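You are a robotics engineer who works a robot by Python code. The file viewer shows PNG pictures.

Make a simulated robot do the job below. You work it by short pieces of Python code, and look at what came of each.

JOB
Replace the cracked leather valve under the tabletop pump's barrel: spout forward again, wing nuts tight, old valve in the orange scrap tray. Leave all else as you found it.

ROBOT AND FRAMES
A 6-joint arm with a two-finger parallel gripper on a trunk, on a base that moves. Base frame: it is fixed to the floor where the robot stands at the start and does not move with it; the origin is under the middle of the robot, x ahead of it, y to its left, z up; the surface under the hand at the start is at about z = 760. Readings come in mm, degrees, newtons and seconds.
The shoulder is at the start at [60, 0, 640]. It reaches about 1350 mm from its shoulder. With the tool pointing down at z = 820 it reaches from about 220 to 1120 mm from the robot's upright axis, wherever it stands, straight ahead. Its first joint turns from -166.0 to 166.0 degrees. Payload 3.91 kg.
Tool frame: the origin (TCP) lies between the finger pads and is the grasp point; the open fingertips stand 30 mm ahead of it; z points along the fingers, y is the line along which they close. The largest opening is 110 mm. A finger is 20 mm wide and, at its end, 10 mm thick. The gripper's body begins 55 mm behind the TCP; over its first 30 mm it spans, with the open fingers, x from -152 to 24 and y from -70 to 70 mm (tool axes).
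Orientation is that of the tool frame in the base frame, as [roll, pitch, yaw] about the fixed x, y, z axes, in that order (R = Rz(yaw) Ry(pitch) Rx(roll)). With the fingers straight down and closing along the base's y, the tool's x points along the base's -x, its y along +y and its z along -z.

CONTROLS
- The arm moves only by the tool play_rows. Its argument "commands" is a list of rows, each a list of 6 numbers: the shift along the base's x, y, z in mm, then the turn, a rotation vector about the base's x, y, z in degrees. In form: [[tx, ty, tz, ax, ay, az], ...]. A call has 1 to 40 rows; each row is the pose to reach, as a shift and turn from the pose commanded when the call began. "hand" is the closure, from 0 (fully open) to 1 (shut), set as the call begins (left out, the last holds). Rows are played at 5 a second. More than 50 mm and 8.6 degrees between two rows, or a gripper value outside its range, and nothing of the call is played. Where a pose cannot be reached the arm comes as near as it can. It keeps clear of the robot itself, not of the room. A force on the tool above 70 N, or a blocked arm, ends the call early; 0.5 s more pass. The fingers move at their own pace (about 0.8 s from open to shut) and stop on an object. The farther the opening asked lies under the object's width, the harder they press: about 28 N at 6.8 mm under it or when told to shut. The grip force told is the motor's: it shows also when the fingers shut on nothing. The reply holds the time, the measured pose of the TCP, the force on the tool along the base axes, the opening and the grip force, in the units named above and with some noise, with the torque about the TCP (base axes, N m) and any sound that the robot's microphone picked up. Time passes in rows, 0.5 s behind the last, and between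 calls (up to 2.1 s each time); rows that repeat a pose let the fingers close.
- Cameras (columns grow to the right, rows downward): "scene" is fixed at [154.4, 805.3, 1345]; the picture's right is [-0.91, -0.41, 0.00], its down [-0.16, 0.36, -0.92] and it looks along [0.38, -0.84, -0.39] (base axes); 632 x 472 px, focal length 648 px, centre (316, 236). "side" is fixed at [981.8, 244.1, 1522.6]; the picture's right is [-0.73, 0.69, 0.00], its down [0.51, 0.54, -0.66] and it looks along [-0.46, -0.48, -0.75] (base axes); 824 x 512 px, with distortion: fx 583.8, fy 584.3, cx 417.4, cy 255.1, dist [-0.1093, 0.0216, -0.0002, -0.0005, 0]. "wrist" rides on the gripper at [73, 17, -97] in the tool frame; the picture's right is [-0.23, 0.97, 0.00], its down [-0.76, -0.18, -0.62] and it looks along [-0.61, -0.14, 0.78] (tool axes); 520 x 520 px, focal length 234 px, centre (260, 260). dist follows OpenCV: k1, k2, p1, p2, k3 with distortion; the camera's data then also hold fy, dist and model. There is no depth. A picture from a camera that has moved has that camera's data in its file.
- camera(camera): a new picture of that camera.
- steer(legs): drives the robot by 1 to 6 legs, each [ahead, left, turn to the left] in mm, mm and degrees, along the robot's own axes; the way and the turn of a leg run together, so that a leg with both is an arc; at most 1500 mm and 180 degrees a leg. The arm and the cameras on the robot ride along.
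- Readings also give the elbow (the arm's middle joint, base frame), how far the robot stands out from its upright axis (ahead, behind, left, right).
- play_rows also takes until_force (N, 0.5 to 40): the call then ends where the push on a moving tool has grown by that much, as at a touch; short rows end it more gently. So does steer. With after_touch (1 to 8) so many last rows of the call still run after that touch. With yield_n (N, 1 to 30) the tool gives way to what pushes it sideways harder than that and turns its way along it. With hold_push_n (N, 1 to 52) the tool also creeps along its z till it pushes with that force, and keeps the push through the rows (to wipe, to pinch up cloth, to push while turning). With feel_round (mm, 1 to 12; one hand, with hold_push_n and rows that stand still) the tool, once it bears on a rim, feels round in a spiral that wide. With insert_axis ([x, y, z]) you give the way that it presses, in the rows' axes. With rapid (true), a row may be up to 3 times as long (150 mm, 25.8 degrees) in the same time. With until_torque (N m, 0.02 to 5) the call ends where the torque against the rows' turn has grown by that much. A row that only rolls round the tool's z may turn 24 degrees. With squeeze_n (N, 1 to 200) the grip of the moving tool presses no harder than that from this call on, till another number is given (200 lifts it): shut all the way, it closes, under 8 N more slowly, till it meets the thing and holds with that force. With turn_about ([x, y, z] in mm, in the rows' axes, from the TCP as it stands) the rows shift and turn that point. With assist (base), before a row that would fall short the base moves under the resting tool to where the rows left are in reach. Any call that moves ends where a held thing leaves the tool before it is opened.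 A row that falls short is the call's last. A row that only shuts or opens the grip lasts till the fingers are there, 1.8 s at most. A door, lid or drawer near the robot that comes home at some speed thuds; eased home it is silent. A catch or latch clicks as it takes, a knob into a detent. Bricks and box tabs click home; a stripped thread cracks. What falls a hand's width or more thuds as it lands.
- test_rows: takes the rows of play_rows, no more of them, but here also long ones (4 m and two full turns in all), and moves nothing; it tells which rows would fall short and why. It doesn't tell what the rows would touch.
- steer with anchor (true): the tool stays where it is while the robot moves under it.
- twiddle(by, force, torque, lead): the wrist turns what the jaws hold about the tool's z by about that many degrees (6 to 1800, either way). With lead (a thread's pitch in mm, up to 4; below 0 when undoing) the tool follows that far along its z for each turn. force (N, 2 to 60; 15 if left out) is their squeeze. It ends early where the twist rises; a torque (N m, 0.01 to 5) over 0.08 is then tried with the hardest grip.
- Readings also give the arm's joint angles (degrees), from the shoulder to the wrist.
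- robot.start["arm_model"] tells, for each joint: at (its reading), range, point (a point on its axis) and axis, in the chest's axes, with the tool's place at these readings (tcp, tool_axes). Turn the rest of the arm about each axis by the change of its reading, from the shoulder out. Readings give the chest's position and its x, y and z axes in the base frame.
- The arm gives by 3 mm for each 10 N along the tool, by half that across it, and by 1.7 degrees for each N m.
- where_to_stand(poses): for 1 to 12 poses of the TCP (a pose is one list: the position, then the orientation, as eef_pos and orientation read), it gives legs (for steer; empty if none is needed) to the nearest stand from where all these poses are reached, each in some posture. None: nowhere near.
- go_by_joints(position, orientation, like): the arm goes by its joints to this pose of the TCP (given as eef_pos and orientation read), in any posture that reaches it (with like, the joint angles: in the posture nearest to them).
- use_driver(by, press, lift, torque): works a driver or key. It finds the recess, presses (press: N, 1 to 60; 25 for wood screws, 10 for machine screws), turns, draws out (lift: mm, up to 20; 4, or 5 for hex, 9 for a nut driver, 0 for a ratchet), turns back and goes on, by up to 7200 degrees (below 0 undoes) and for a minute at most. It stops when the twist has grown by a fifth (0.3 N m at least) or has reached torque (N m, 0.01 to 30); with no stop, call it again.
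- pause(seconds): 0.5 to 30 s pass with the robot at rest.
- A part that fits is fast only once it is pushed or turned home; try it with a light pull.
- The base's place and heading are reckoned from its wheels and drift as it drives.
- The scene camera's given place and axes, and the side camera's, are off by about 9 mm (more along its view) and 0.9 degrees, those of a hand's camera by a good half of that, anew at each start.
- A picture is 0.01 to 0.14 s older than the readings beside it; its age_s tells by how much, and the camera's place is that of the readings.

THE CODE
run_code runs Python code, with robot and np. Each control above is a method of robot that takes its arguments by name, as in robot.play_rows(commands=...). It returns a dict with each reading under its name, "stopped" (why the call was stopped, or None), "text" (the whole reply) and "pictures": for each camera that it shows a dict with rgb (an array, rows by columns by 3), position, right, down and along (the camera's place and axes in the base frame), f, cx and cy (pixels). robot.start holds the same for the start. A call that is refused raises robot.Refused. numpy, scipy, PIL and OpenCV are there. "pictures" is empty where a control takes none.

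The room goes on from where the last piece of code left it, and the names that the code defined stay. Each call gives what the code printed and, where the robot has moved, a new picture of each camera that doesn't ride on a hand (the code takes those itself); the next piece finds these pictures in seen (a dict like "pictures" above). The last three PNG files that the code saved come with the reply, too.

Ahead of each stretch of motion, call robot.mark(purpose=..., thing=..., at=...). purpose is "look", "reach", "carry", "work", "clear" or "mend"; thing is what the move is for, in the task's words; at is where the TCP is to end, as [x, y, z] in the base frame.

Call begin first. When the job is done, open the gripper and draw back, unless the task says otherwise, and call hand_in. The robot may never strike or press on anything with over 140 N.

Request:
begin()

```text
The code runs in /workdir/runs/start0.
time: 0.0
eef_pos: [429.7, -409.6, 1018.6]
orientation: [-180.0, 0.0, 180.0]
contact_force: [0.3, -0.6, 0.4]
wrist_torque: [-0.02, 0.0, 0.0]
grip_width: 109.9
gripper_force: 0.0
joint angles: [48.1, -4.5, 0.0, 100.2, 0.1, 84.0, -48.0]
elbow: [58.5, -1.0, 1234.2]
robot x, y, heading: [-0.2, 2.2, -0.3]
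stands out: [584.0, 305.0, 305.0, 480.0]
chest position: [62.0, -2.0, 639.1]
chest axes: [[1.0, 0.0, -0.0021], [0.0, 1.0, 0.0013], [0.0021, -0.0013, 1.0]]
at 0 s; pictures: scene, side
```

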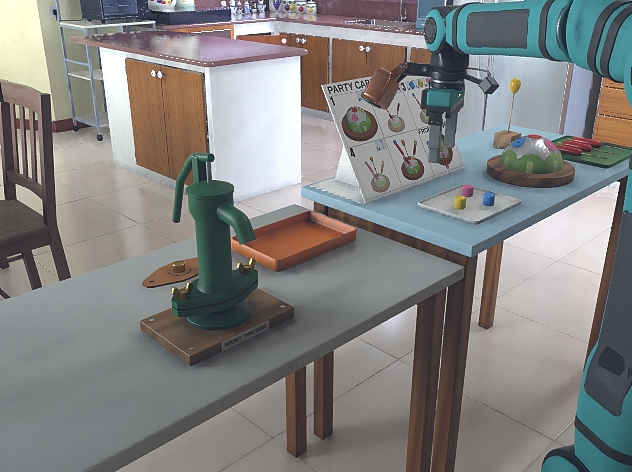

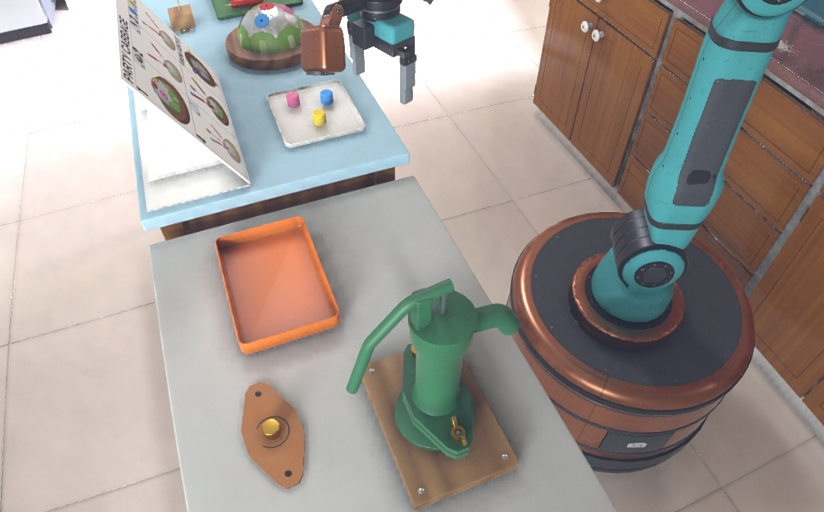

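```python
from PIL import Image
import cv2, json
print(robot.start.keys())
print(robot.start['arm_model'])
P=robot.start['pictures']
for k,v in P.items():
    print(k,{a:(b if a!='rgb' else b.shape) for a,b in v.items()})
def crop(p,box,s,name):
    im=Image.fromarray(p['rgb'] if isinstance(p,dict) else p).crop(box)
    im=im.resize((im.width*s,im.height*s),Image.BICUBIC); im.save(name)
crop(P['scene'],(120,130,320,380),4,'a.png')
crop(P['side'],(330,260,550,512),4,'b.png')
w=robot.camera(camera='wrist')
print(w['text'])
print({a:(b if a!='rgb' else b.shape) for a,b in w['pictures']['wrist'].items()})
crop(w['pictures']['wrist'],(0,0,520,520),2,'c.png')
```

```text
dict_keys(['stopped', 'text', 'time', 'eef_pos', 'orientation', 'contact_force', 'wrist_torque', 'grip_width', 'gripper_force', 'joint angles', 'elbow', 'robot x, y, heading', 'stands out', 'chest position', 'chest axes', 'pictures', 'arm_model'])
{'at': [48.07, -4.47, 0.0, 100.24, 0.06, 84.04, -47.98], 'range': [[-164.0, 164.0], [-84.0, 118.0], [0.0, 0.0], [2.0, 147.0], [-164.0, 164.0], [-115.0, 115.0], [-172.0, 172.0]], 'point': [[-1.0, 0.6, -149.4], [-1.3, 0.8, 0.6], [-11.0, 11.3, 177.9], [-2.6, 1.6, 595.2], [116.8, -131.4, 624.1], [364.3, -406.8, 587.6], [364.7, -407.1, 517.6]], 'axis': [[0.0021, -0.0013, -1.0], [0.7439, 0.6683, 0.0007], [0.0, 0.0, 0.0], [0.7439, 0.6683, 0.0007], [0.6651, -0.7403, -0.0981], [0.744, 0.6682, 0.0017], [0.0051, -0.0031, -1.0]], 'slides': [False, False, False, False, False, False, False], 'tcp': [365.3, -407.5, 382.6], 'tool_axes': [[-1.0, 0.0016, -0.0051], [0.0016, 1.0, -0.0031], [0.0051, -0.0031, -1.0]]}
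scene {'position': array([ 154.4,  805.3, 1345. ]), 'right': array([-0.9112, -0.4119,  0.    ]), 'down': array([-0.1606,  0.3554, -0.9208]), 'along': array([ 0.3793, -0.8391, -0.39  ]), 'f': 648.4, 'cx': 316.0, 'cy': 236.0, 'age_s': 0.081, 'rgb': (472, 632, 3)}
wrist {'position': array([ 356.5, -392.2, 1116.8]), 'right': array([ 2.290e-01,  9.735e-01, -1.000e-04]), 'down': array([ 0.76  , -0.1787,  0.6248]), 'along': array([ 0.6082, -0.1432, -0.7808]), 'f': 234.2, 'cx': 260.0, 'cy': 260.0, 'age_s': 0.039, 'rgb': (520, 520, 3)}
side {'position': array([ 981.8,  244.1, 1522.6]), 'right': array([-0.7253,  0.6885,  0.    ]), 'down': array([ 0.5143,  0.5418, -0.6648]), 'along': array([-0.4577, -0.4822, -0.747 ]), 'f': 583.8, 'cx': 417.4, 'cy': 255.1, 'fy': 584.3, 'dist': array([-0.1093,  0.0216, -0.0002, -0.0005,  0.    ]), 'model': 'radial', 'age_s': 0.039, 'rgb': (512, 824, 3)}
taken
{'position': array([ 356.5, -392.2, 1116.8]), 'right': array([ 2.290e-01,  9.735e-01, -1.000e-04]), 'down': array([ 0.76  , -0.1787,  0.6248]), 'along': array([ 0.6082, -0.1432, -0.7808]), 'f': 234.2, 'cx': 260.0, 'cy': 260.0, 'age_s': 0.039, 'rgb': (520, 520, 3)}
at 0 s; pictures: a.png, b.png, c.png
```

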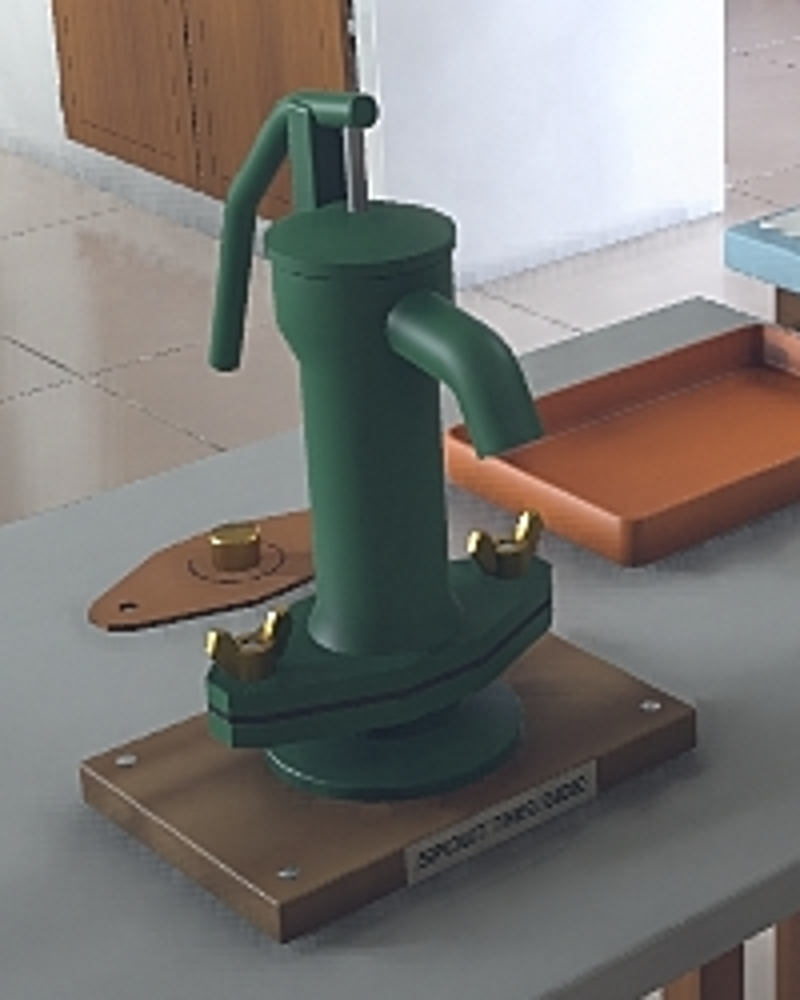

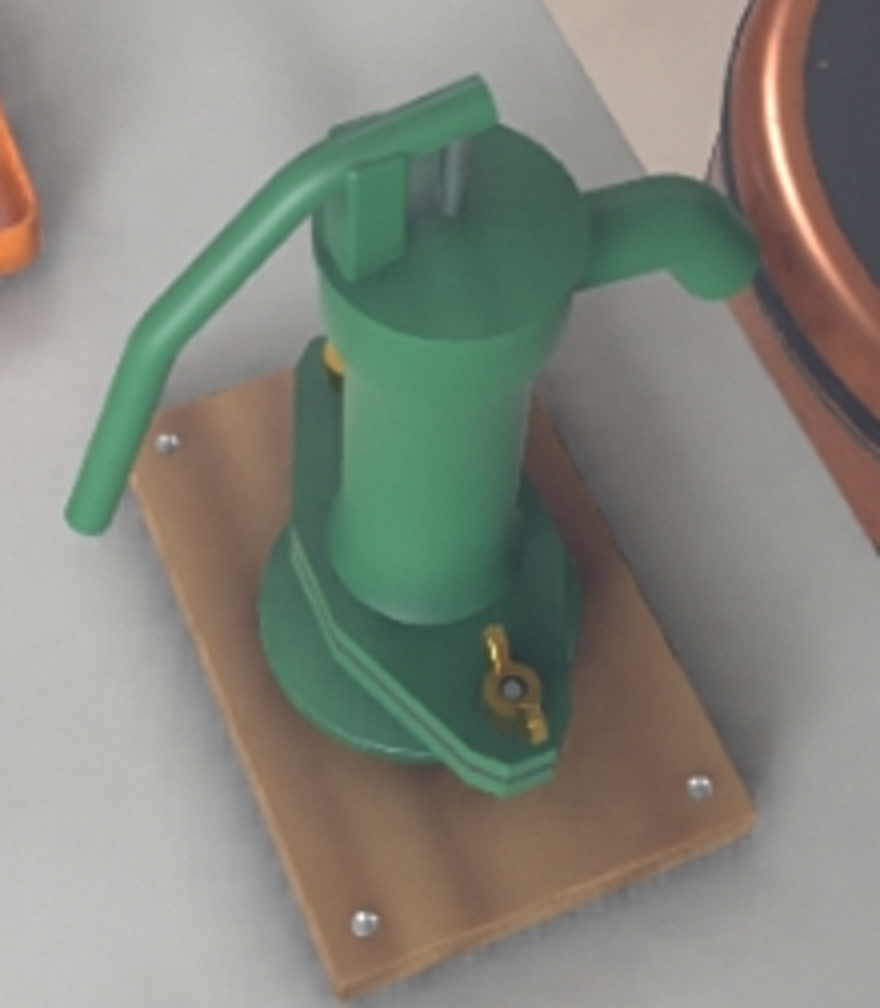

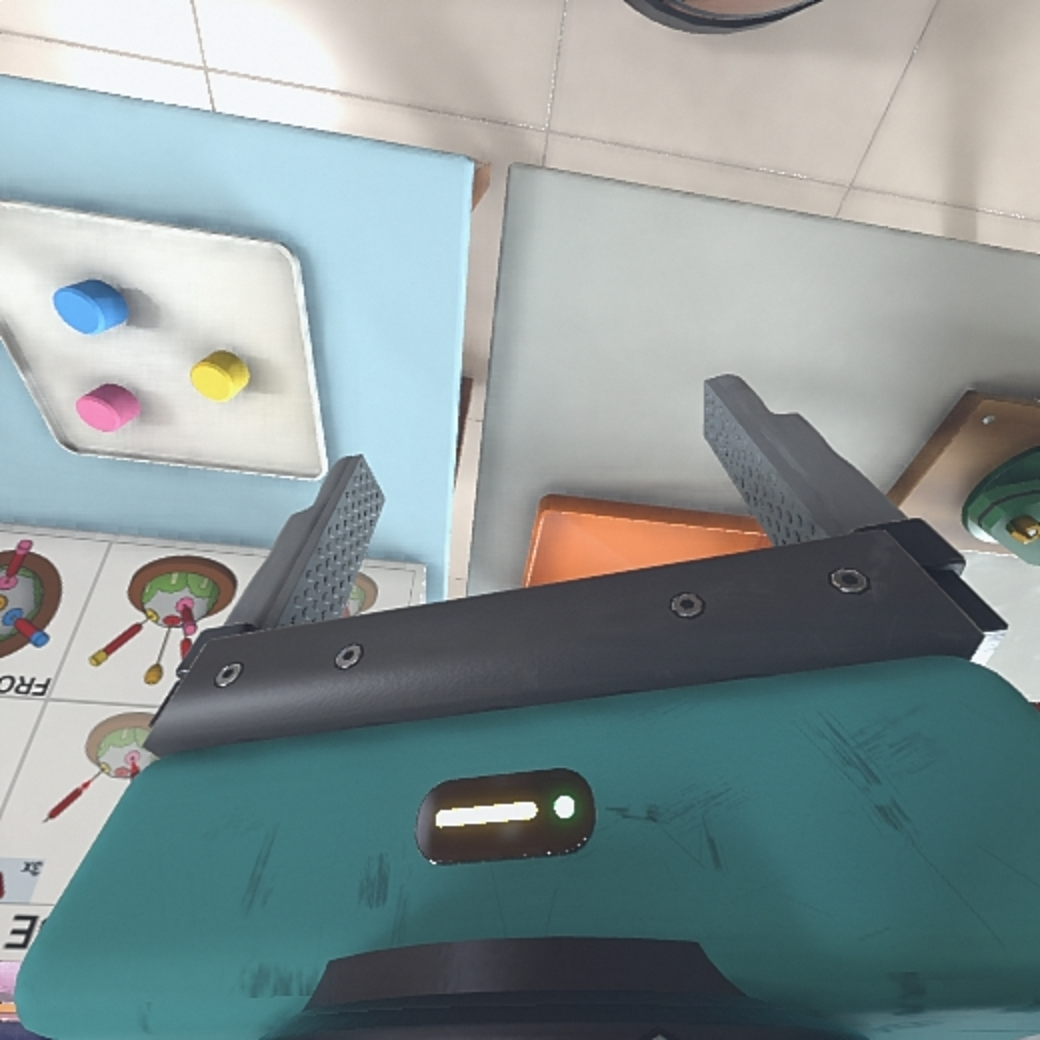

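```python
def ray(p,uv):
    u,v=uv
    if 'dist' in p:
        K=np.array([[p['f'],0,p['cx']],[0,p['fy'],p['cy']],[0,0,1]])
        x,y=cv2.undistortPoints(np.array([[[u,v]]],float),K,np.array(p['dist'],float))[0,0]
    else:
        x,y=(u-p['cx'])/p['f'],(v-p['cy'])/p['f']
    d=x*np.array(p['right'])+y*np.array(p['down'])+np.array(p['along'])
    return np.array(p['position'],float),d/np.linalg.norm(d)
def onz(p,uv,z):
    o,d=ray(p,uv); return o+d*(z-o[2])/d[2]
def tri(*obs):
    A=np.zeros((3,3));b=np.zeros(3);R=[]
    for p,uv in obs:
        o,d=ray(p,uv);M=np.eye(3)-np.outer(d,d);A+=M;b+=M@o;R.append((o,M))
    X=np.linalg.solve(A,b)
    return X,[round(float(np.linalg.norm(M@(X-o))),1) for o,M in R]
def proj(p,X):
    d=np.array(X,float)-np.array(p['position'])
    z=d@np.array(p['along']);x=d@np.array(p['right'])/z;y=d@np.array(p['down'])/z
    if 'dist' in p:
        k1,k2,p1,p2,k3=p['dist'];r2=x*x+y*y;c=1+k1*r2+k2*r2*r2+k3*r2**3
        x,y=x*c+2*p1*x*y+p2*(r2+2*x*x),y*c+p1*(r2+2*y*y)+2*p2*x*y
        return np.array([p['cx']+p['f']*x,p['cy']+p['fy']*y])
    return np.array([p['cx']+p['f']*x,p['cy']+p['f']*y])
np.set_printoptions(precision=1,suppress=True)
sc,sd=P['scene'],P['side']
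A=lambda x,y:(120+x/4,130+y/4)
B=lambda x,y:(330+x/4,260+y/4)
pts={'nutL':(A(247,647),B(512,689)),'screw+x+y':(A(125,761),B(365,922)),'screw-x+y':(A(288,874),B(699,787)),
'handle end':(A(224,365),B(88,520)),'lever tip':(A(366,110),B(488,98)),'rod foot':(A(358,212),B(452,212)),'spout':(A(510,445),B(718,280)),
'board c1':(A(82,765),B(340,988)),'board c2':(A(282,910),B(755,818))}
for k,(a,b) in pts.items(): print(k,*tri((sc,a),(sd,b)))
print('valve knob',*tri((sc,A(235,533)),(sd,(271,426))))
print('valve hole',*tri((sc,A(128,606)),(sd,(288.5,473.5))))
print('table corner',*tri((sc,(464,267)),(sd,(414,177))))
crop(P['side'],(200,200,360,500),4,'a.png')
crop(P['scene'],(340,0,540,200),4,'b.png')
crop(P['side'],(280,0,440,120),6,'c.png')
```

```text
nutL [733.3  53.9 855.1] [2.8, 2.8]
screw+x+y [798.7  57.9 788.9] [3.1, 3.1]
screw-x+y [688.5 100.7 787.3] [3.5, 3.5]
handle end [809.7 -46.1 927.3] [4.1, 4.1]
lever tip [ 699.2   -2.8 1065.2] [4.7, 4.7]
rod foot [ 707.8   -5.2 1022.4] [4.8, 4.8]
spout [626.   28.9 949. ] [7.7, 7.7]
board c1 [817.   65.7 785.9] [4.5, 4.5]
board c2 [680.7 118.7 783. ] [4.7, 4.7]
valve knob [ 886.6 -144.2  789.8] [3.4, 3.4]
valve hole [906.2 -81.2 774.2] [3.8, 3.8]
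table corner [ 374.1 -405.6  765.4] [6.1, 6.1]
at 0 s; pictures: a.png, b.png, c.png
```

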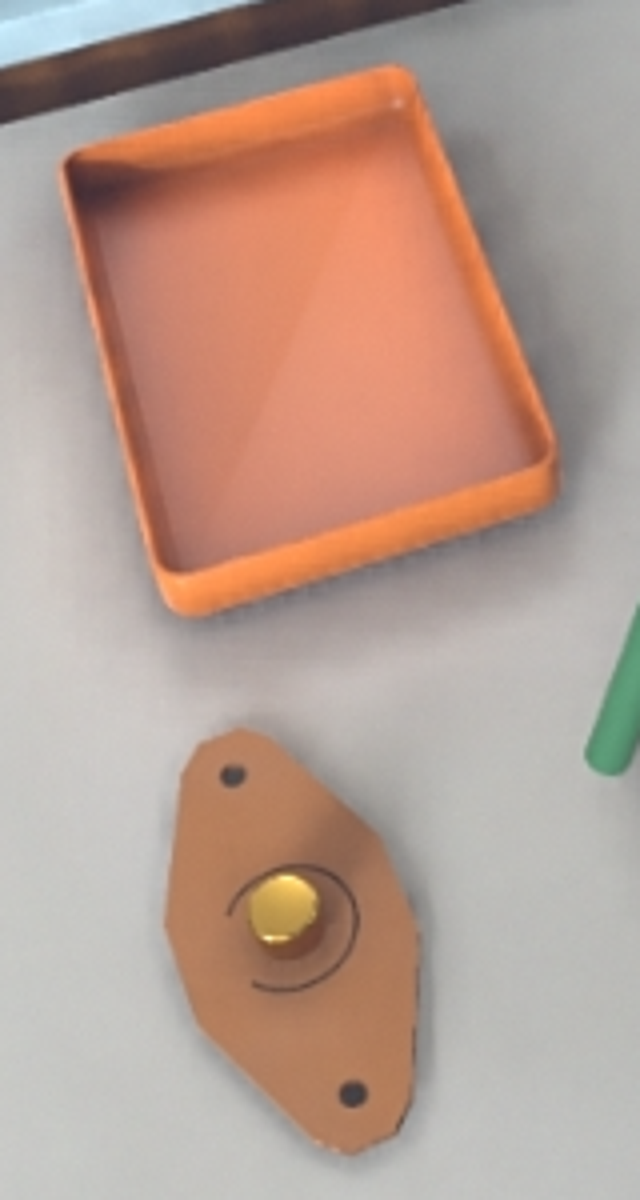

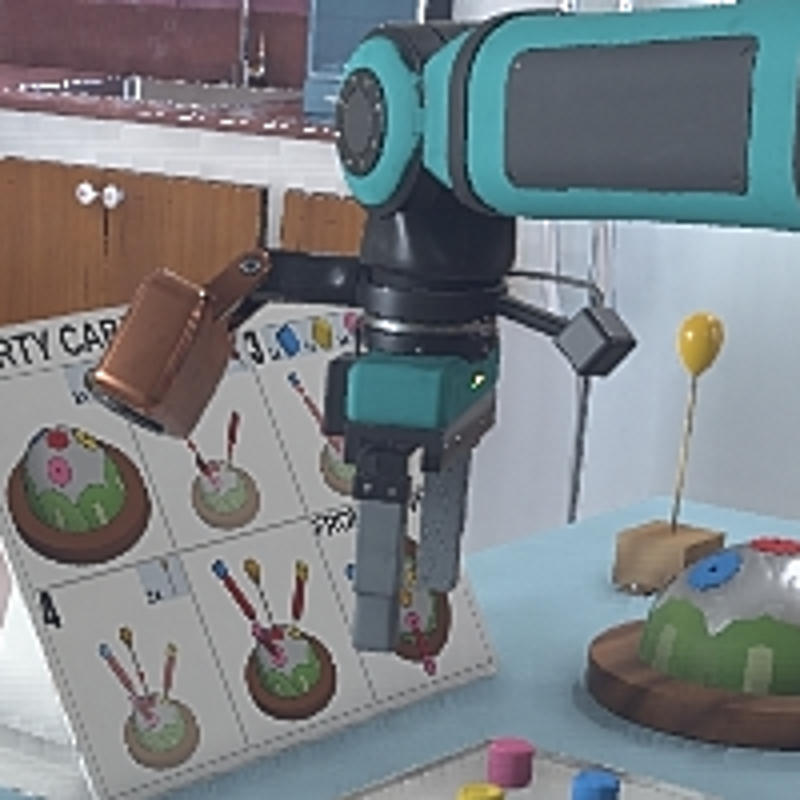

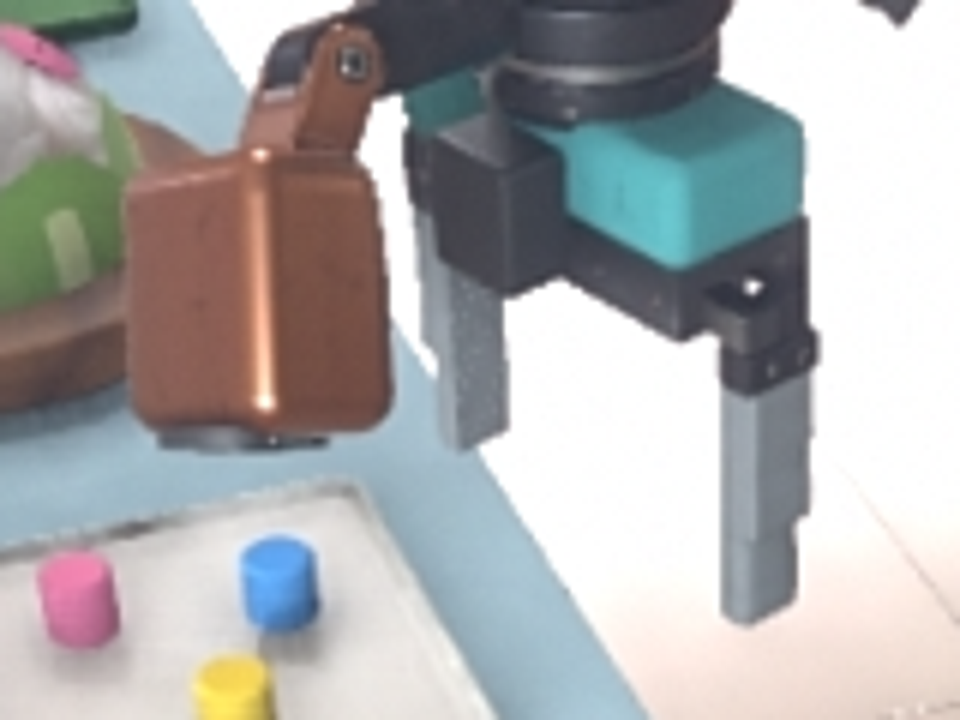

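```python
import time
from scipy.spatial.transform import Rotation as Rot, Slerp
def snap(cam,n=6):
    L=[robot.camera(camera=cam) for i in range(n)]
    p=dict(L[-1]['pictures'][cam])
    p['rgb']=np.mean([l['pictures'][cam]['rgb'].astype(float) for l in L],0).round().astype(np.uint8)
    p['allpos']=np.array([l['pictures'][cam]['position'] for l in L])
    for k in ['position','right','down','along']: p[k]=np.mean([l['pictures'][cam][k] for l in L],0)
    return p
t=time.time()
w0=snap('wrist');sc0=snap('scene');sd0=snap('side')
print(time.time()-t,w0['allpos'],w.keys())
for n,a in [('R1',A(478,537)),('R2',A(531,517)),('Rc',A(507,548)),('L1',A(216,636)),('L2',A(277,613))]: print(n,onz(sc,a,864 if n!='Rc' else 855))
for n,a in [('L1',B(493,636)),('L2',B(537,726))]: print(n,onz(sd,a,864))
print('card',*tri((sc,(322,85)),(sd,(121,80))),*tri((sc,(365,203)),(sd,(249,184))))
crop(sc0,(160,245,270,335),9,'a.png')
crop(sd0,(390,380,490,470),9,'b.png')
crop(sc0,(150,140,270,260),8,'c.png')
```

```text
13.15872573852539 [[ 356.5 -392.2 1116.8]
 [ 356.5 -392.2 1116.8]
 [ 356.5 -392.2 1116.8]
 [ 356.5 -392.2 1116.8]
 [ 356.5 -392.2 1116.8]
 [ 356.5 -392.2 1116.8]] dict_keys(['stopped', 'text', 'taken', 'pictures'])
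R1 [691.  -61.4 864. ]
R2 [680.2 -88.6 864. ]
Rc [683.8 -73.2 855. ]
L1 [739.3  61.1 864. ]
L2 [728.7  34.3 864. ]
L1 [730.3  42.6 864. ]
L2 [741.7  72.  864. ]
card [ 781.7 -610.6 1072.1] [4.8, 4.8] [ 647.7 -561.6  812.7] [4.6, 4.6]
at 0 s; pictures: a.png, b.png, c.png
```

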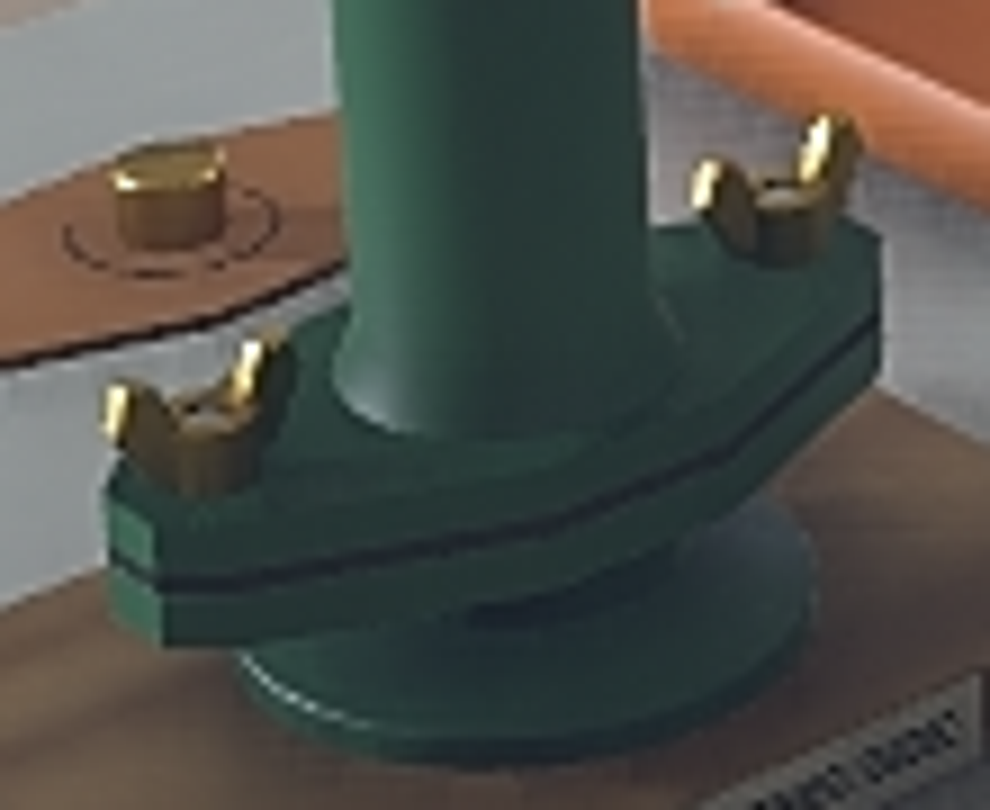

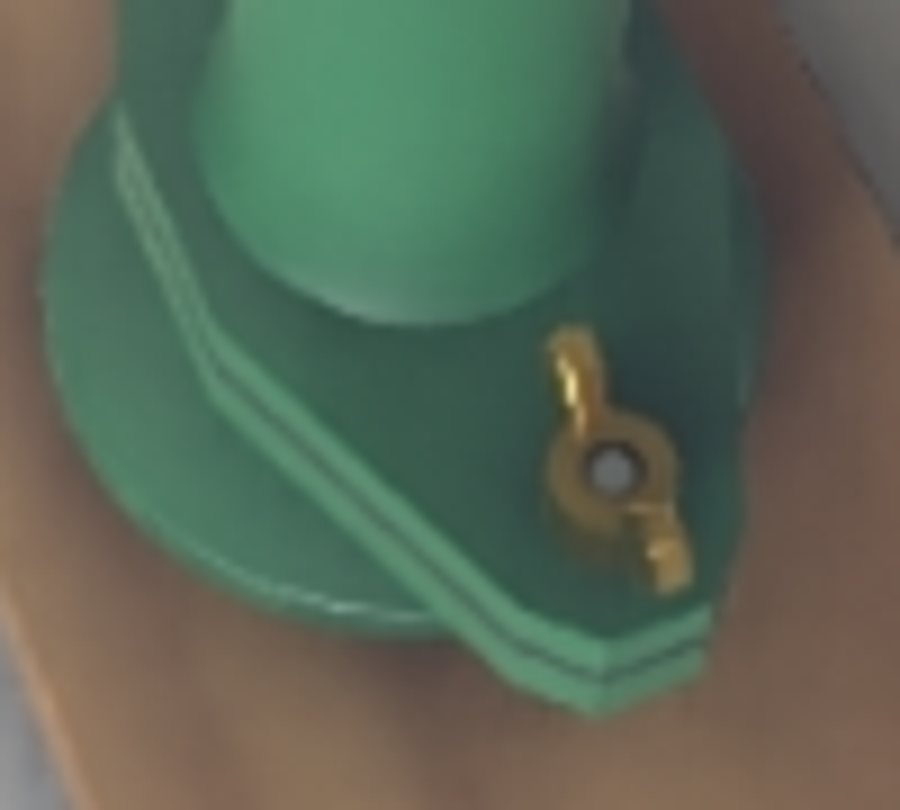

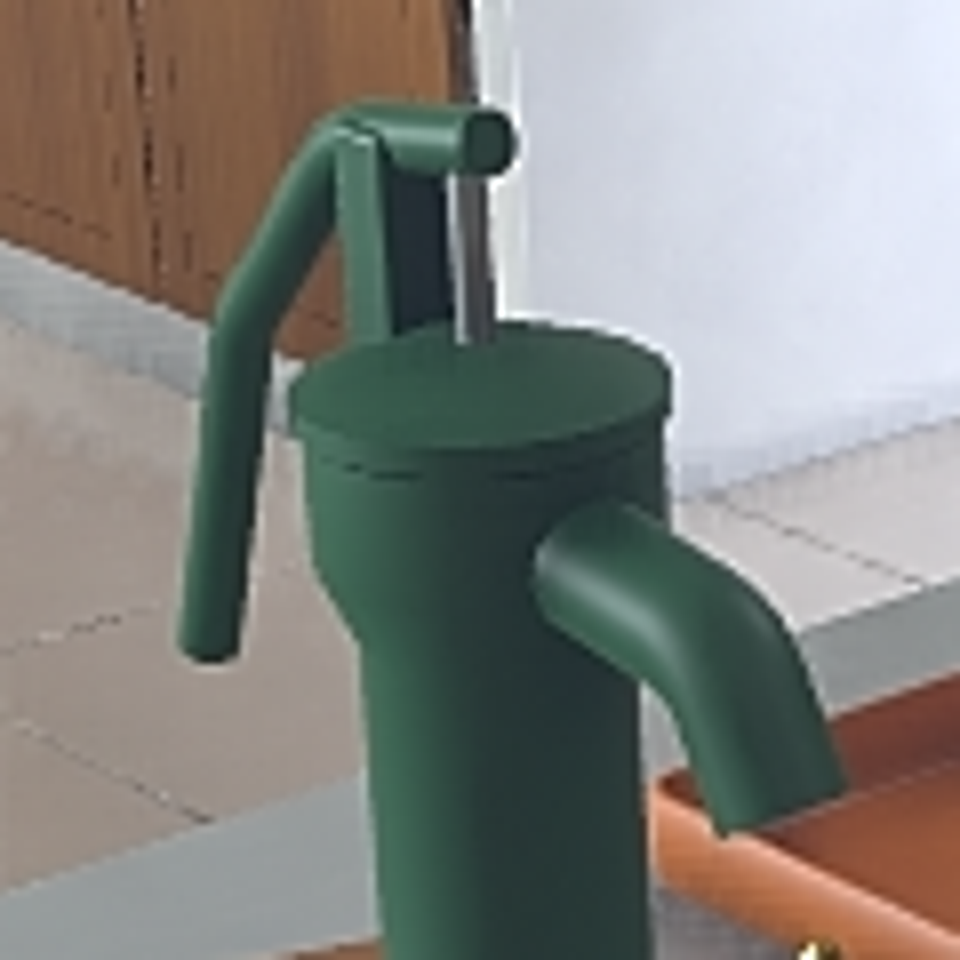

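```python
from scipy.optimize import least_squares
AM=robot.start['arm_model']; CH=np.array(robot.start['chest position']); CA=np.array(robot.start['chest axes']).T
def fk(q):
    R=np.eye(3);t=np.zeros(3)
    for i in range(7):
        a=np.array(AM['axis'][i])
        if not a.any(): continue
        Ri=Rot.from_rotvec(a/np.linalg.norm(a)*np.radians(q[i]-AM['at'][i])).as_matrix();p=np.array(AM['point'][i])
        t=t+R@(p-Ri@p);R=R@Ri
    return CH+CA@(R@np.array(AM['tcp'])+t),CA@R@np.array(AM['tool_axes']).T
def ik(p,R,q0):
    idx=[0,1,3,4,5,6]
    def f(x):
        q=np.zeros(7);q[idx]=x;pp,RR=fk(q)
        return np.r_[pp-p,200*Rot.from_matrix(RR@R.T).as_rotvec()]
    s=least_squares(f,np.array(q0)[idx]);q=np.zeros(7);q[idx]=s.x;return q
def RT(phi,th,roll=0):
    f,t=np.radians([phi,th])
    z=np.array([-np.sin(t)*np.cos(f),-np.sin(t)*np.sin(f),-np.cos(t)]);x=np.array([-np.cos(t)*np.cos(f),-np.cos(t)*np.sin(f),np.sin(t)])
    return np.c_[x,np.cross(z,x),z]@Rot.from_euler('z',roll,degrees=True).as_matrix()
def boxpts(x,y,z,s=6):
    g=[np.linspace(a,b,max(2,int(abs(b-a)/s)+1)) for a,b in (x,y,z)]
    G=np.stack(np.meshgrid(*g,indexing='ij'),-1);m=np.ones(G.shape[:3],bool);m[1:-1,1:-1,1:-1]=False
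    return G[m]
def cyl(r,z0,z1): return np.array([[r*np.cos(a),r*np.sin(a),z] for a in np.linspace(0,6.28,36) for z in np.linspace(z0,z1,8)])
def hand(w):
    return {'fing':np.r_[boxpts((-10,10),(w/2,w/2+14),(-55,5)),boxpts((-10,10),(-w/2-14,-w/2),(-55,5)),boxpts((-10,10),(w/2,w/2+10),(5,30)),boxpts((-10,10),(-w/2-10,-w/2),(5,30))],
     'body':np.r_[boxpts((-24,24),(-70,70),(-103,-55)),boxpts((-48,-24),(-20,20),(-100,-60))],
     'cam':boxpts((55,92),(-2,36),(-118,-78)),'cop':boxpts((-152,-85),(-35,35),(-150,-55)),'wrist':np.r_[cyl(40,-165,-100),cyl(65,-260,-160)]}
def U(a): return np.array([np.cos(np.radians(a)),np.sin(np.radians(a)),0.])
Z=np.array([0,0,1.])
def segd(X,a,b):
    t=np.clip((X-a)@(b-a)/((b-a)@(b-a)),0,1);return np.linalg.norm(X-a-t[:,None]*(b-a),axis=1)
def cyld(X,c,r,z0,z1):
    dr=np.linalg.norm(X[:,:2]-c[:2],axis=1)-r;dz=np.maximum(z0-X[:,2],X[:,2]-z1)
    return np.where((dr>0)&(dz>0),np.hypot(dr,dz),np.maximum(dr,dz))
def pumpd(X,c,az,dz=0):
    s=U(az+90);c=np.array([c[0],c[1],dz])
    q=lambda r,z:c+r*s+z*Z
    return {'barrel':np.minimum(cyld(X,c,29,845+dz,985+dz),cyld(X,c,38,978+dz,1024+dz)),
     'spout':np.minimum(segd(X,q(30,992),q(72,984)),segd(X,q(72,984),q(90,952)))-13,
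     'handle':np.min([segd(X,q(10,1066),q(-35,1058)),segd(X,q(-35,1058),q(-88,1000)),segd(X,q(-88,1000),q(-110,927))],0)-7,
     'table':X[:,2]-765}
def clear(p,R,w,c,az,dz=0):
    out=[]
    for k,X in hand(w).items():
        for j,d in pumpd(X@R.T+p,c,az,dz).items(): out.append((round(float(d.min())),k,j))
    return sorted(out)[:3]
C=np.array([709.,-8,0]);AZ=68.6
NR=C-65*U(AZ)+855*Z;NL=C+65*U(AZ)+855*Z
for nm,N,a0 in [('R',NR,AZ-180),('L',NL,AZ)]:
  for th in [35,45]:
    q=np.array([0,30,0,70,0,80,a0*-1.])
    for sw in [-90,-70,-45,0,45,70,90]:
        R=RT(a0+sw,th);p=N-22*R[:,2]
        q=ik(p,R,q);print(nm,th,sw,q,clear(p,R,30,C,AZ))
```

```text
R 35 -90 [  2.3  -5.5   0.  120.9 -20.4  32.7 213.2] [(-7, 'body', 'spout'), (-4, 'body', 'barrel'), (7, 'fing', 'barrel')]
R 35 -70 [  7.4  -6.    0.  121.4   6.9  29.9 169.1] [(5, 'body', 'spout'), (8, 'fing', 'barrel'), (18, 'body', 'barrel')]
R 35 -45 [ 13.3  -4.    0.  119.4  32.4  40.  122.5] [(10, 'fing', 'barrel'), (14, 'cam', 'barrel'), (30, 'body', 'spout')]
R 35 0 [ 18.1   4.3   0.  110.4  38.1  68.1  77.8] [(9, 'cam', 'barrel'), (25, 'fing', 'barrel'), (42, 'cam', 'spout')]
R 35 45 [15.4 13.   0.  99.4 26.5 91.2 45.9] [(-8, 'cam', 'barrel'), (10, 'fing', 'barrel'), (36, 'cam', 'spout')]
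R 35 70 [12.  16.4  0.  94.8 16.6 99.8 27.7] [(-12, 'cam', 'barrel'), (8, 'fing', 'barrel'), (18, 'body', 'barrel')]
R 35 90 [  8.8  17.9   0.   92.7   7.4 103.7  12.2] [(-9, 'cam', 'barrel'), (-4, 'body', 'barrel'), (4, 'wrist', 'handle')]
R 45 -90 [  1.1  -7.2   0.  125.5 -38.5  23.3 230.9] [(-6, 'body', 'spout'), (7, 'fing', 'barrel'), (8, 'body', 'barrel')]
R 45 -70 [  7.8  -7.9   0.  126.1  15.1  17.5 161.1] [(8, 'fing', 'barrel'), (9, 'body', 'spout'), (27, 'cam', 'barrel')]
R 45 -45 [ 15.4  -5.3   0.  123.6  50.9  35.  105. ] [(10, 'fing', 'barrel'), (30, 'cam', 'barrel'), (37, 'cop', 'table')]
R 45 0 [ 21.    5.1   0.  112.3  48.5  70.7  70.2] [(25, 'fing', 'barrel'), (33, 'cam', 'barrel'), (37, 'cop', 'table')]
R 45 45 [17.3 15.6  0.  98.7 32.6 97.5 44. ] [(10, 'fing', 'barrel'), (15, 'cam', 'barrel'), (37, 'cop', 'table')]
R 45 70 [ 13.1  19.5   0.   93.   20.6 107.7  27.3] [(0, 'cam', 'barrel'), (8, 'fing', 'barrel'), (18, 'body', 'handle')]
R 45 90 [  9.2  21.3   0.   90.4   9.3 112.4  12.2] [(-8, 'cam', 'barrel'), (-2, 'body', 'handle'), (7, 'fing', 'barrel')]
L 35 -90 [ -0.4  21.5   0.   87.4  12.7 103.8  21.3] [(-4, 'body', 'barrel'), (4, 'wrist', 'handle'), (6, 'body', 'handle')]
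L 35 -70 [ -3.6  22.5   0.   85.8   3.  106.5   5. ] [(8, 'fing', 'barrel'), (18, 'body', 'barrel'), (18, 'body', 'handle')]
L 35 -45 [ -7.6  22.    0.   86.6  -9.4 105.1 -15.7] [(10, 'fing', 'barrel'), (14, 'cam', 'barrel'), (41, 'body', 'barrel')]
L 35 0 [-13.7  16.6   0.   94.5 -28.   90.7 -49.8] [(9, 'cam', 'barrel'), (25, 'fing', 'barrel'), (34, 'cam', 'spout')]
L 35 45 [-15.6   7.7   0.  106.3 -38.4  66.  -81.9] [(-8, 'cam', 'barrel'), (10, 'fing', 'barrel'), (19, 'cam', 'spout')]
L 35 70 [ -13.7    2.8    0.   112.1  -37.9   50.  -103.9] [(-12, 'cam', 'barrel'), (5, 'body', 'spout'), (8, 'fing', 'barrel')]
L 35 90 [ -10.4   -0.1    0.   115.4  -29.6   37.8 -128.9] [(-9, 'cam', 'barrel'), (-7, 'body', 'spout'), (-4, 'body', 'barrel')]
L 45 -90 [  0.3  24.9   0.   85.   15.9 112.3  21.4] [(-2, 'body', 'handle'), (7, 'fing', 'barrel'), (8, 'body', 'barrel')]
L 45 -70 [ -3.4  26.1   0.   83.1   3.8 115.6   5.1] [(8, 'fing', 'barrel'), (18, 'body', 'handle'), (27, 'cam', 'barrel')]
L 45 -45 [ -8.2  25.5   0.   84.1 -11.9 113.9 -15.9] [(10, 'fing', 'barrel'), (30, 'cam', 'barrel'), (37, 'cop', 'table')]
L 45 0 [-15.5  18.9   0.   93.9 -34.7  96.7 -47.9] [(25, 'fing', 'barrel'), (33, 'cam', 'barrel'), (37, 'cop', 'table')]
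L 45 45 [-18.3   8.2   0.  108.5 -49.4  67.9 -73.8] [(10, 'fing', 'barrel'), (15, 'cam', 'barrel'), (31, 'cam', 'spout')]
L 45 70 [-16.2   2.2   0.  115.7 -53.1  48.3 -90.4] [(0, 'cam', 'barrel'), (8, 'fing', 'barrel'), (9, 'body', 'spout')]
L 45 90 [ -12.1   -1.5    0.   119.8  -48.6   31.4 -110.8] [(-8, 'cam', 'barrel'), (-6, 'body', 'spout'), (7, 'fing', 'barrel')]
at 0 s; pictures: none, as the robot has not moved
```

```python
for a,b in [((355,229),(302,217)),((277,261),(339,314)),((232,238),(243,344)),((311,211),(215,240))]: print('tray',*tri((sc,a),(sd,b)))
def Rof(r): return Rot.from_euler('xyz',r['orientation'],degrees=True).as_matrix()
class S: pass
S.p=np.array(robot.start['eef_pos']);S.R=Rof(robot.start);S.last=robot.start
def torows(path):
    return [list(map(float,np.r_[p-S.p,Rot.from_matrix(R@S.R.T).as_rotvec(degrees=True)])) for p,R in path]
def show(r):
    print('t',r['time'],'stop',r['stopped'],'p',r['eef_pos'],'o',r['orientation'],'F',r['contact_force'],'T',r['wrist_torque'],'w',r['grip_width'],'g',r['gripper_force'])
    for l in r['text'].split('\n'):
        if l.split(':')[0] not in ('time','eef_pos','orientation','contact_force','wrist_torque','grip_width','gripper_force','elbow','robot x, y, heading','stands out','chest position','chest axes'): print('   ',l)
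LOG=[]
def play(path,w=None,quiet=False,**kw):
    if w is not None: kw['hand']=float(np.clip(1-w/110,0,1))
    r=robot.play_rows(commands=torows(path),**kw)
    if r['stopped']: S.p=np.array(r['eef_pos']);S.R=Rof(r)
    else: S.p,S.R=np.array(path[-1][0],float),path[-1][1]
    S.last=r;LOG.append((S.p.copy(),S.R.copy(),{k:v for k,v in r.items() if k!='pictures'}))
    if not quiet:
        show(r);print('    off',np.array(r['eef_pos'])-path[-1][0],Rot.from_matrix(Rof(r)@path[-1][1].T).as_rotvec(degrees=True))
    return r
def ease(n):
    t=np.arange(1,n+1)/n;return 0.5*t+0.5*(3*t*t-2*t**3)
def line(p1,R1=None,v=40,p0=None,R0=None,av=6.5):
    p0=S.p if p0 is None else p0;R0=S.R if R0 is None else R0;R1=R0 if R1 is None else R1
    rv=Rot.from_matrix(R1@R0.T).as_rotvec()
    n=int(max(1,np.ceil(np.linalg.norm(p1-p0)/v),np.ceil(np.degrees(np.linalg.norm(rv))/av)))
    return [(p0+(p1-p0)*t,Rot.from_rotvec(rv*t).as_matrix()@R0) for t in np.arange(1,n+1)/n]
TH=43
R1=RT(AZ-180,TH)
EDGE=np.array([-10,0,30.])
pg=NR-8*Z-R1@EDGE
pre=pg-25*R1[:,2]+25*Z
path=[(S.p+(pre-S.p)*t+Z*30*np.sin(np.pi*t),RT((AZ-180)*t,TH*t)) for t in ease(19)]
print(pg,pre,robot.test_rows(commands=torows(path))['text'])
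print([clear(p,R,60,C,AZ)[0] for p,R in path[-5:]])
for sw in [-45,0,45]:
    R=RT(AZ-180+sw,TH);X=hand(30)['cop']@R.T+NR-8*Z-R@EDGE;print(sw,X[X[:,2]<X[:,2].min()+.1][[0,-1]])
```

```text
tray [ 622.  -432.2  799.8] [3.4, 3.4]
tray [ 705.4 -221.8  796.9] [2.4, 2.4]
tray [ 843.5 -276.7  799.6] [4.2, 4.2]
tray [ 761.6 -499.1  795.3] [6.1, 6.1]
[680.5 -80.8 875.8] [674.3 -96.6 919. ] every row is in reach
[(92, 'cam', 'barrel'), (77, 'fing', 'barrel'), (63, 'fing', 'barrel'), (52, 'fing', 'barrel'), (45, 'fing', 'barrel')]
-45 [[ 523.  -101.2  812.3]
 [ 551.  -165.4  812.3]]
0 [[ 593.7 -206.4  812.3]
 [ 658.8 -232.   812.3]]
45 [[ 718.  -230.8  812.3]
 [ 782.1 -202.8  812.3]]
at 0 s; pictures: scene, side
```

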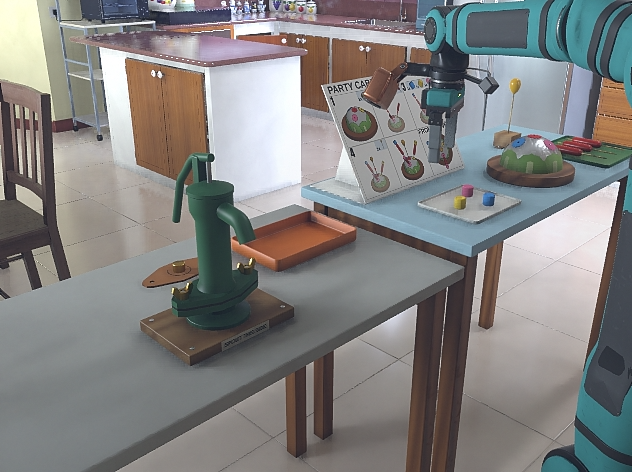

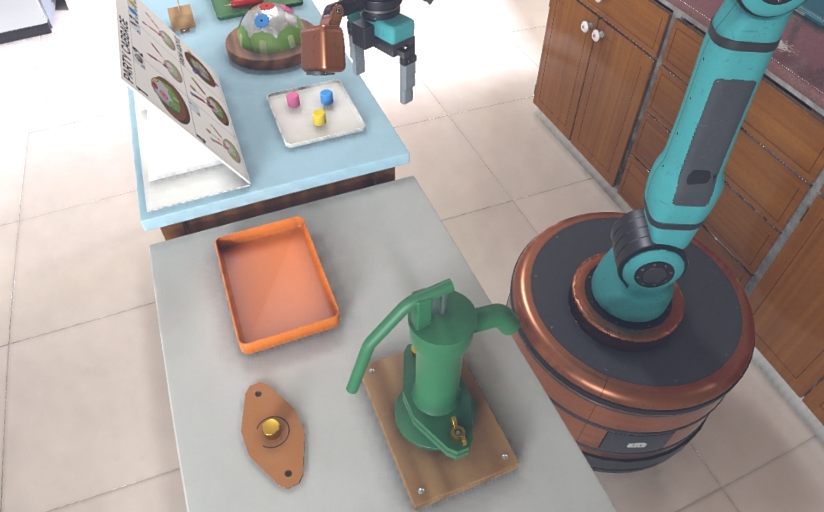

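```python
W=[]
def wsnap(n=2):
    p=snap('wrist',n);p['tp']=np.array(S.last['eef_pos']);p['tR']=Rof(S.last);p['cp']=S.p.copy();p['cR']=S.R.copy();p['w']=S.last['grip_width'];W.append(p);return p
w0['tp']=S.p.copy();w0['tR']=S.R.copy();w0['w']=109.9;W.append(w0)
robot.mark(purpose='reach',thing='right wing nut',at=list(map(float,pg)))
r=play(path[:15],w=36);w1=wsnap()
r=play(path[15:]);w2=wsnap()
crop(w1,(0,0,520,520),2,'a.png');crop(w2,(0,0,520,520),2,'b.png')
```

```text
t 3.8 stop None p [635.5, -148.0, 950.5] o [-179.9, -36.0, 86.6] F [0.0, -0.2, -0.2] T [0.03, -0.03, 0.02] w 35.7 g 0.1
    joint angles: [25.3, 3.9, 0.0, 102.4, 32.9, 88.9, 62.9]
    joints allow a turn about the tool's z of: [110.0, -230.0]
    off [ 1.  -0.5  0.6] [-0.   0.1 -0. ]
t 5.9 stop None p [672.4, -96.8, 921.8] o [-179.6, -43.1, 68.5] F [0.5, 0.2, 0.4] T [0.0, 0.03, 0.0] w 35.7 g 0.0
    joint angles: [22.0, 3.0, 0.0, 108.4, 44.9, 75.2, 74.6]
    joints allow a turn about the tool's z of: [90.0, -240.0]
    off [-1.9 -0.2  2.8] [0.2 0.2 0.2]
at 6 s; pictures: scene, side, a.png, b.png
```

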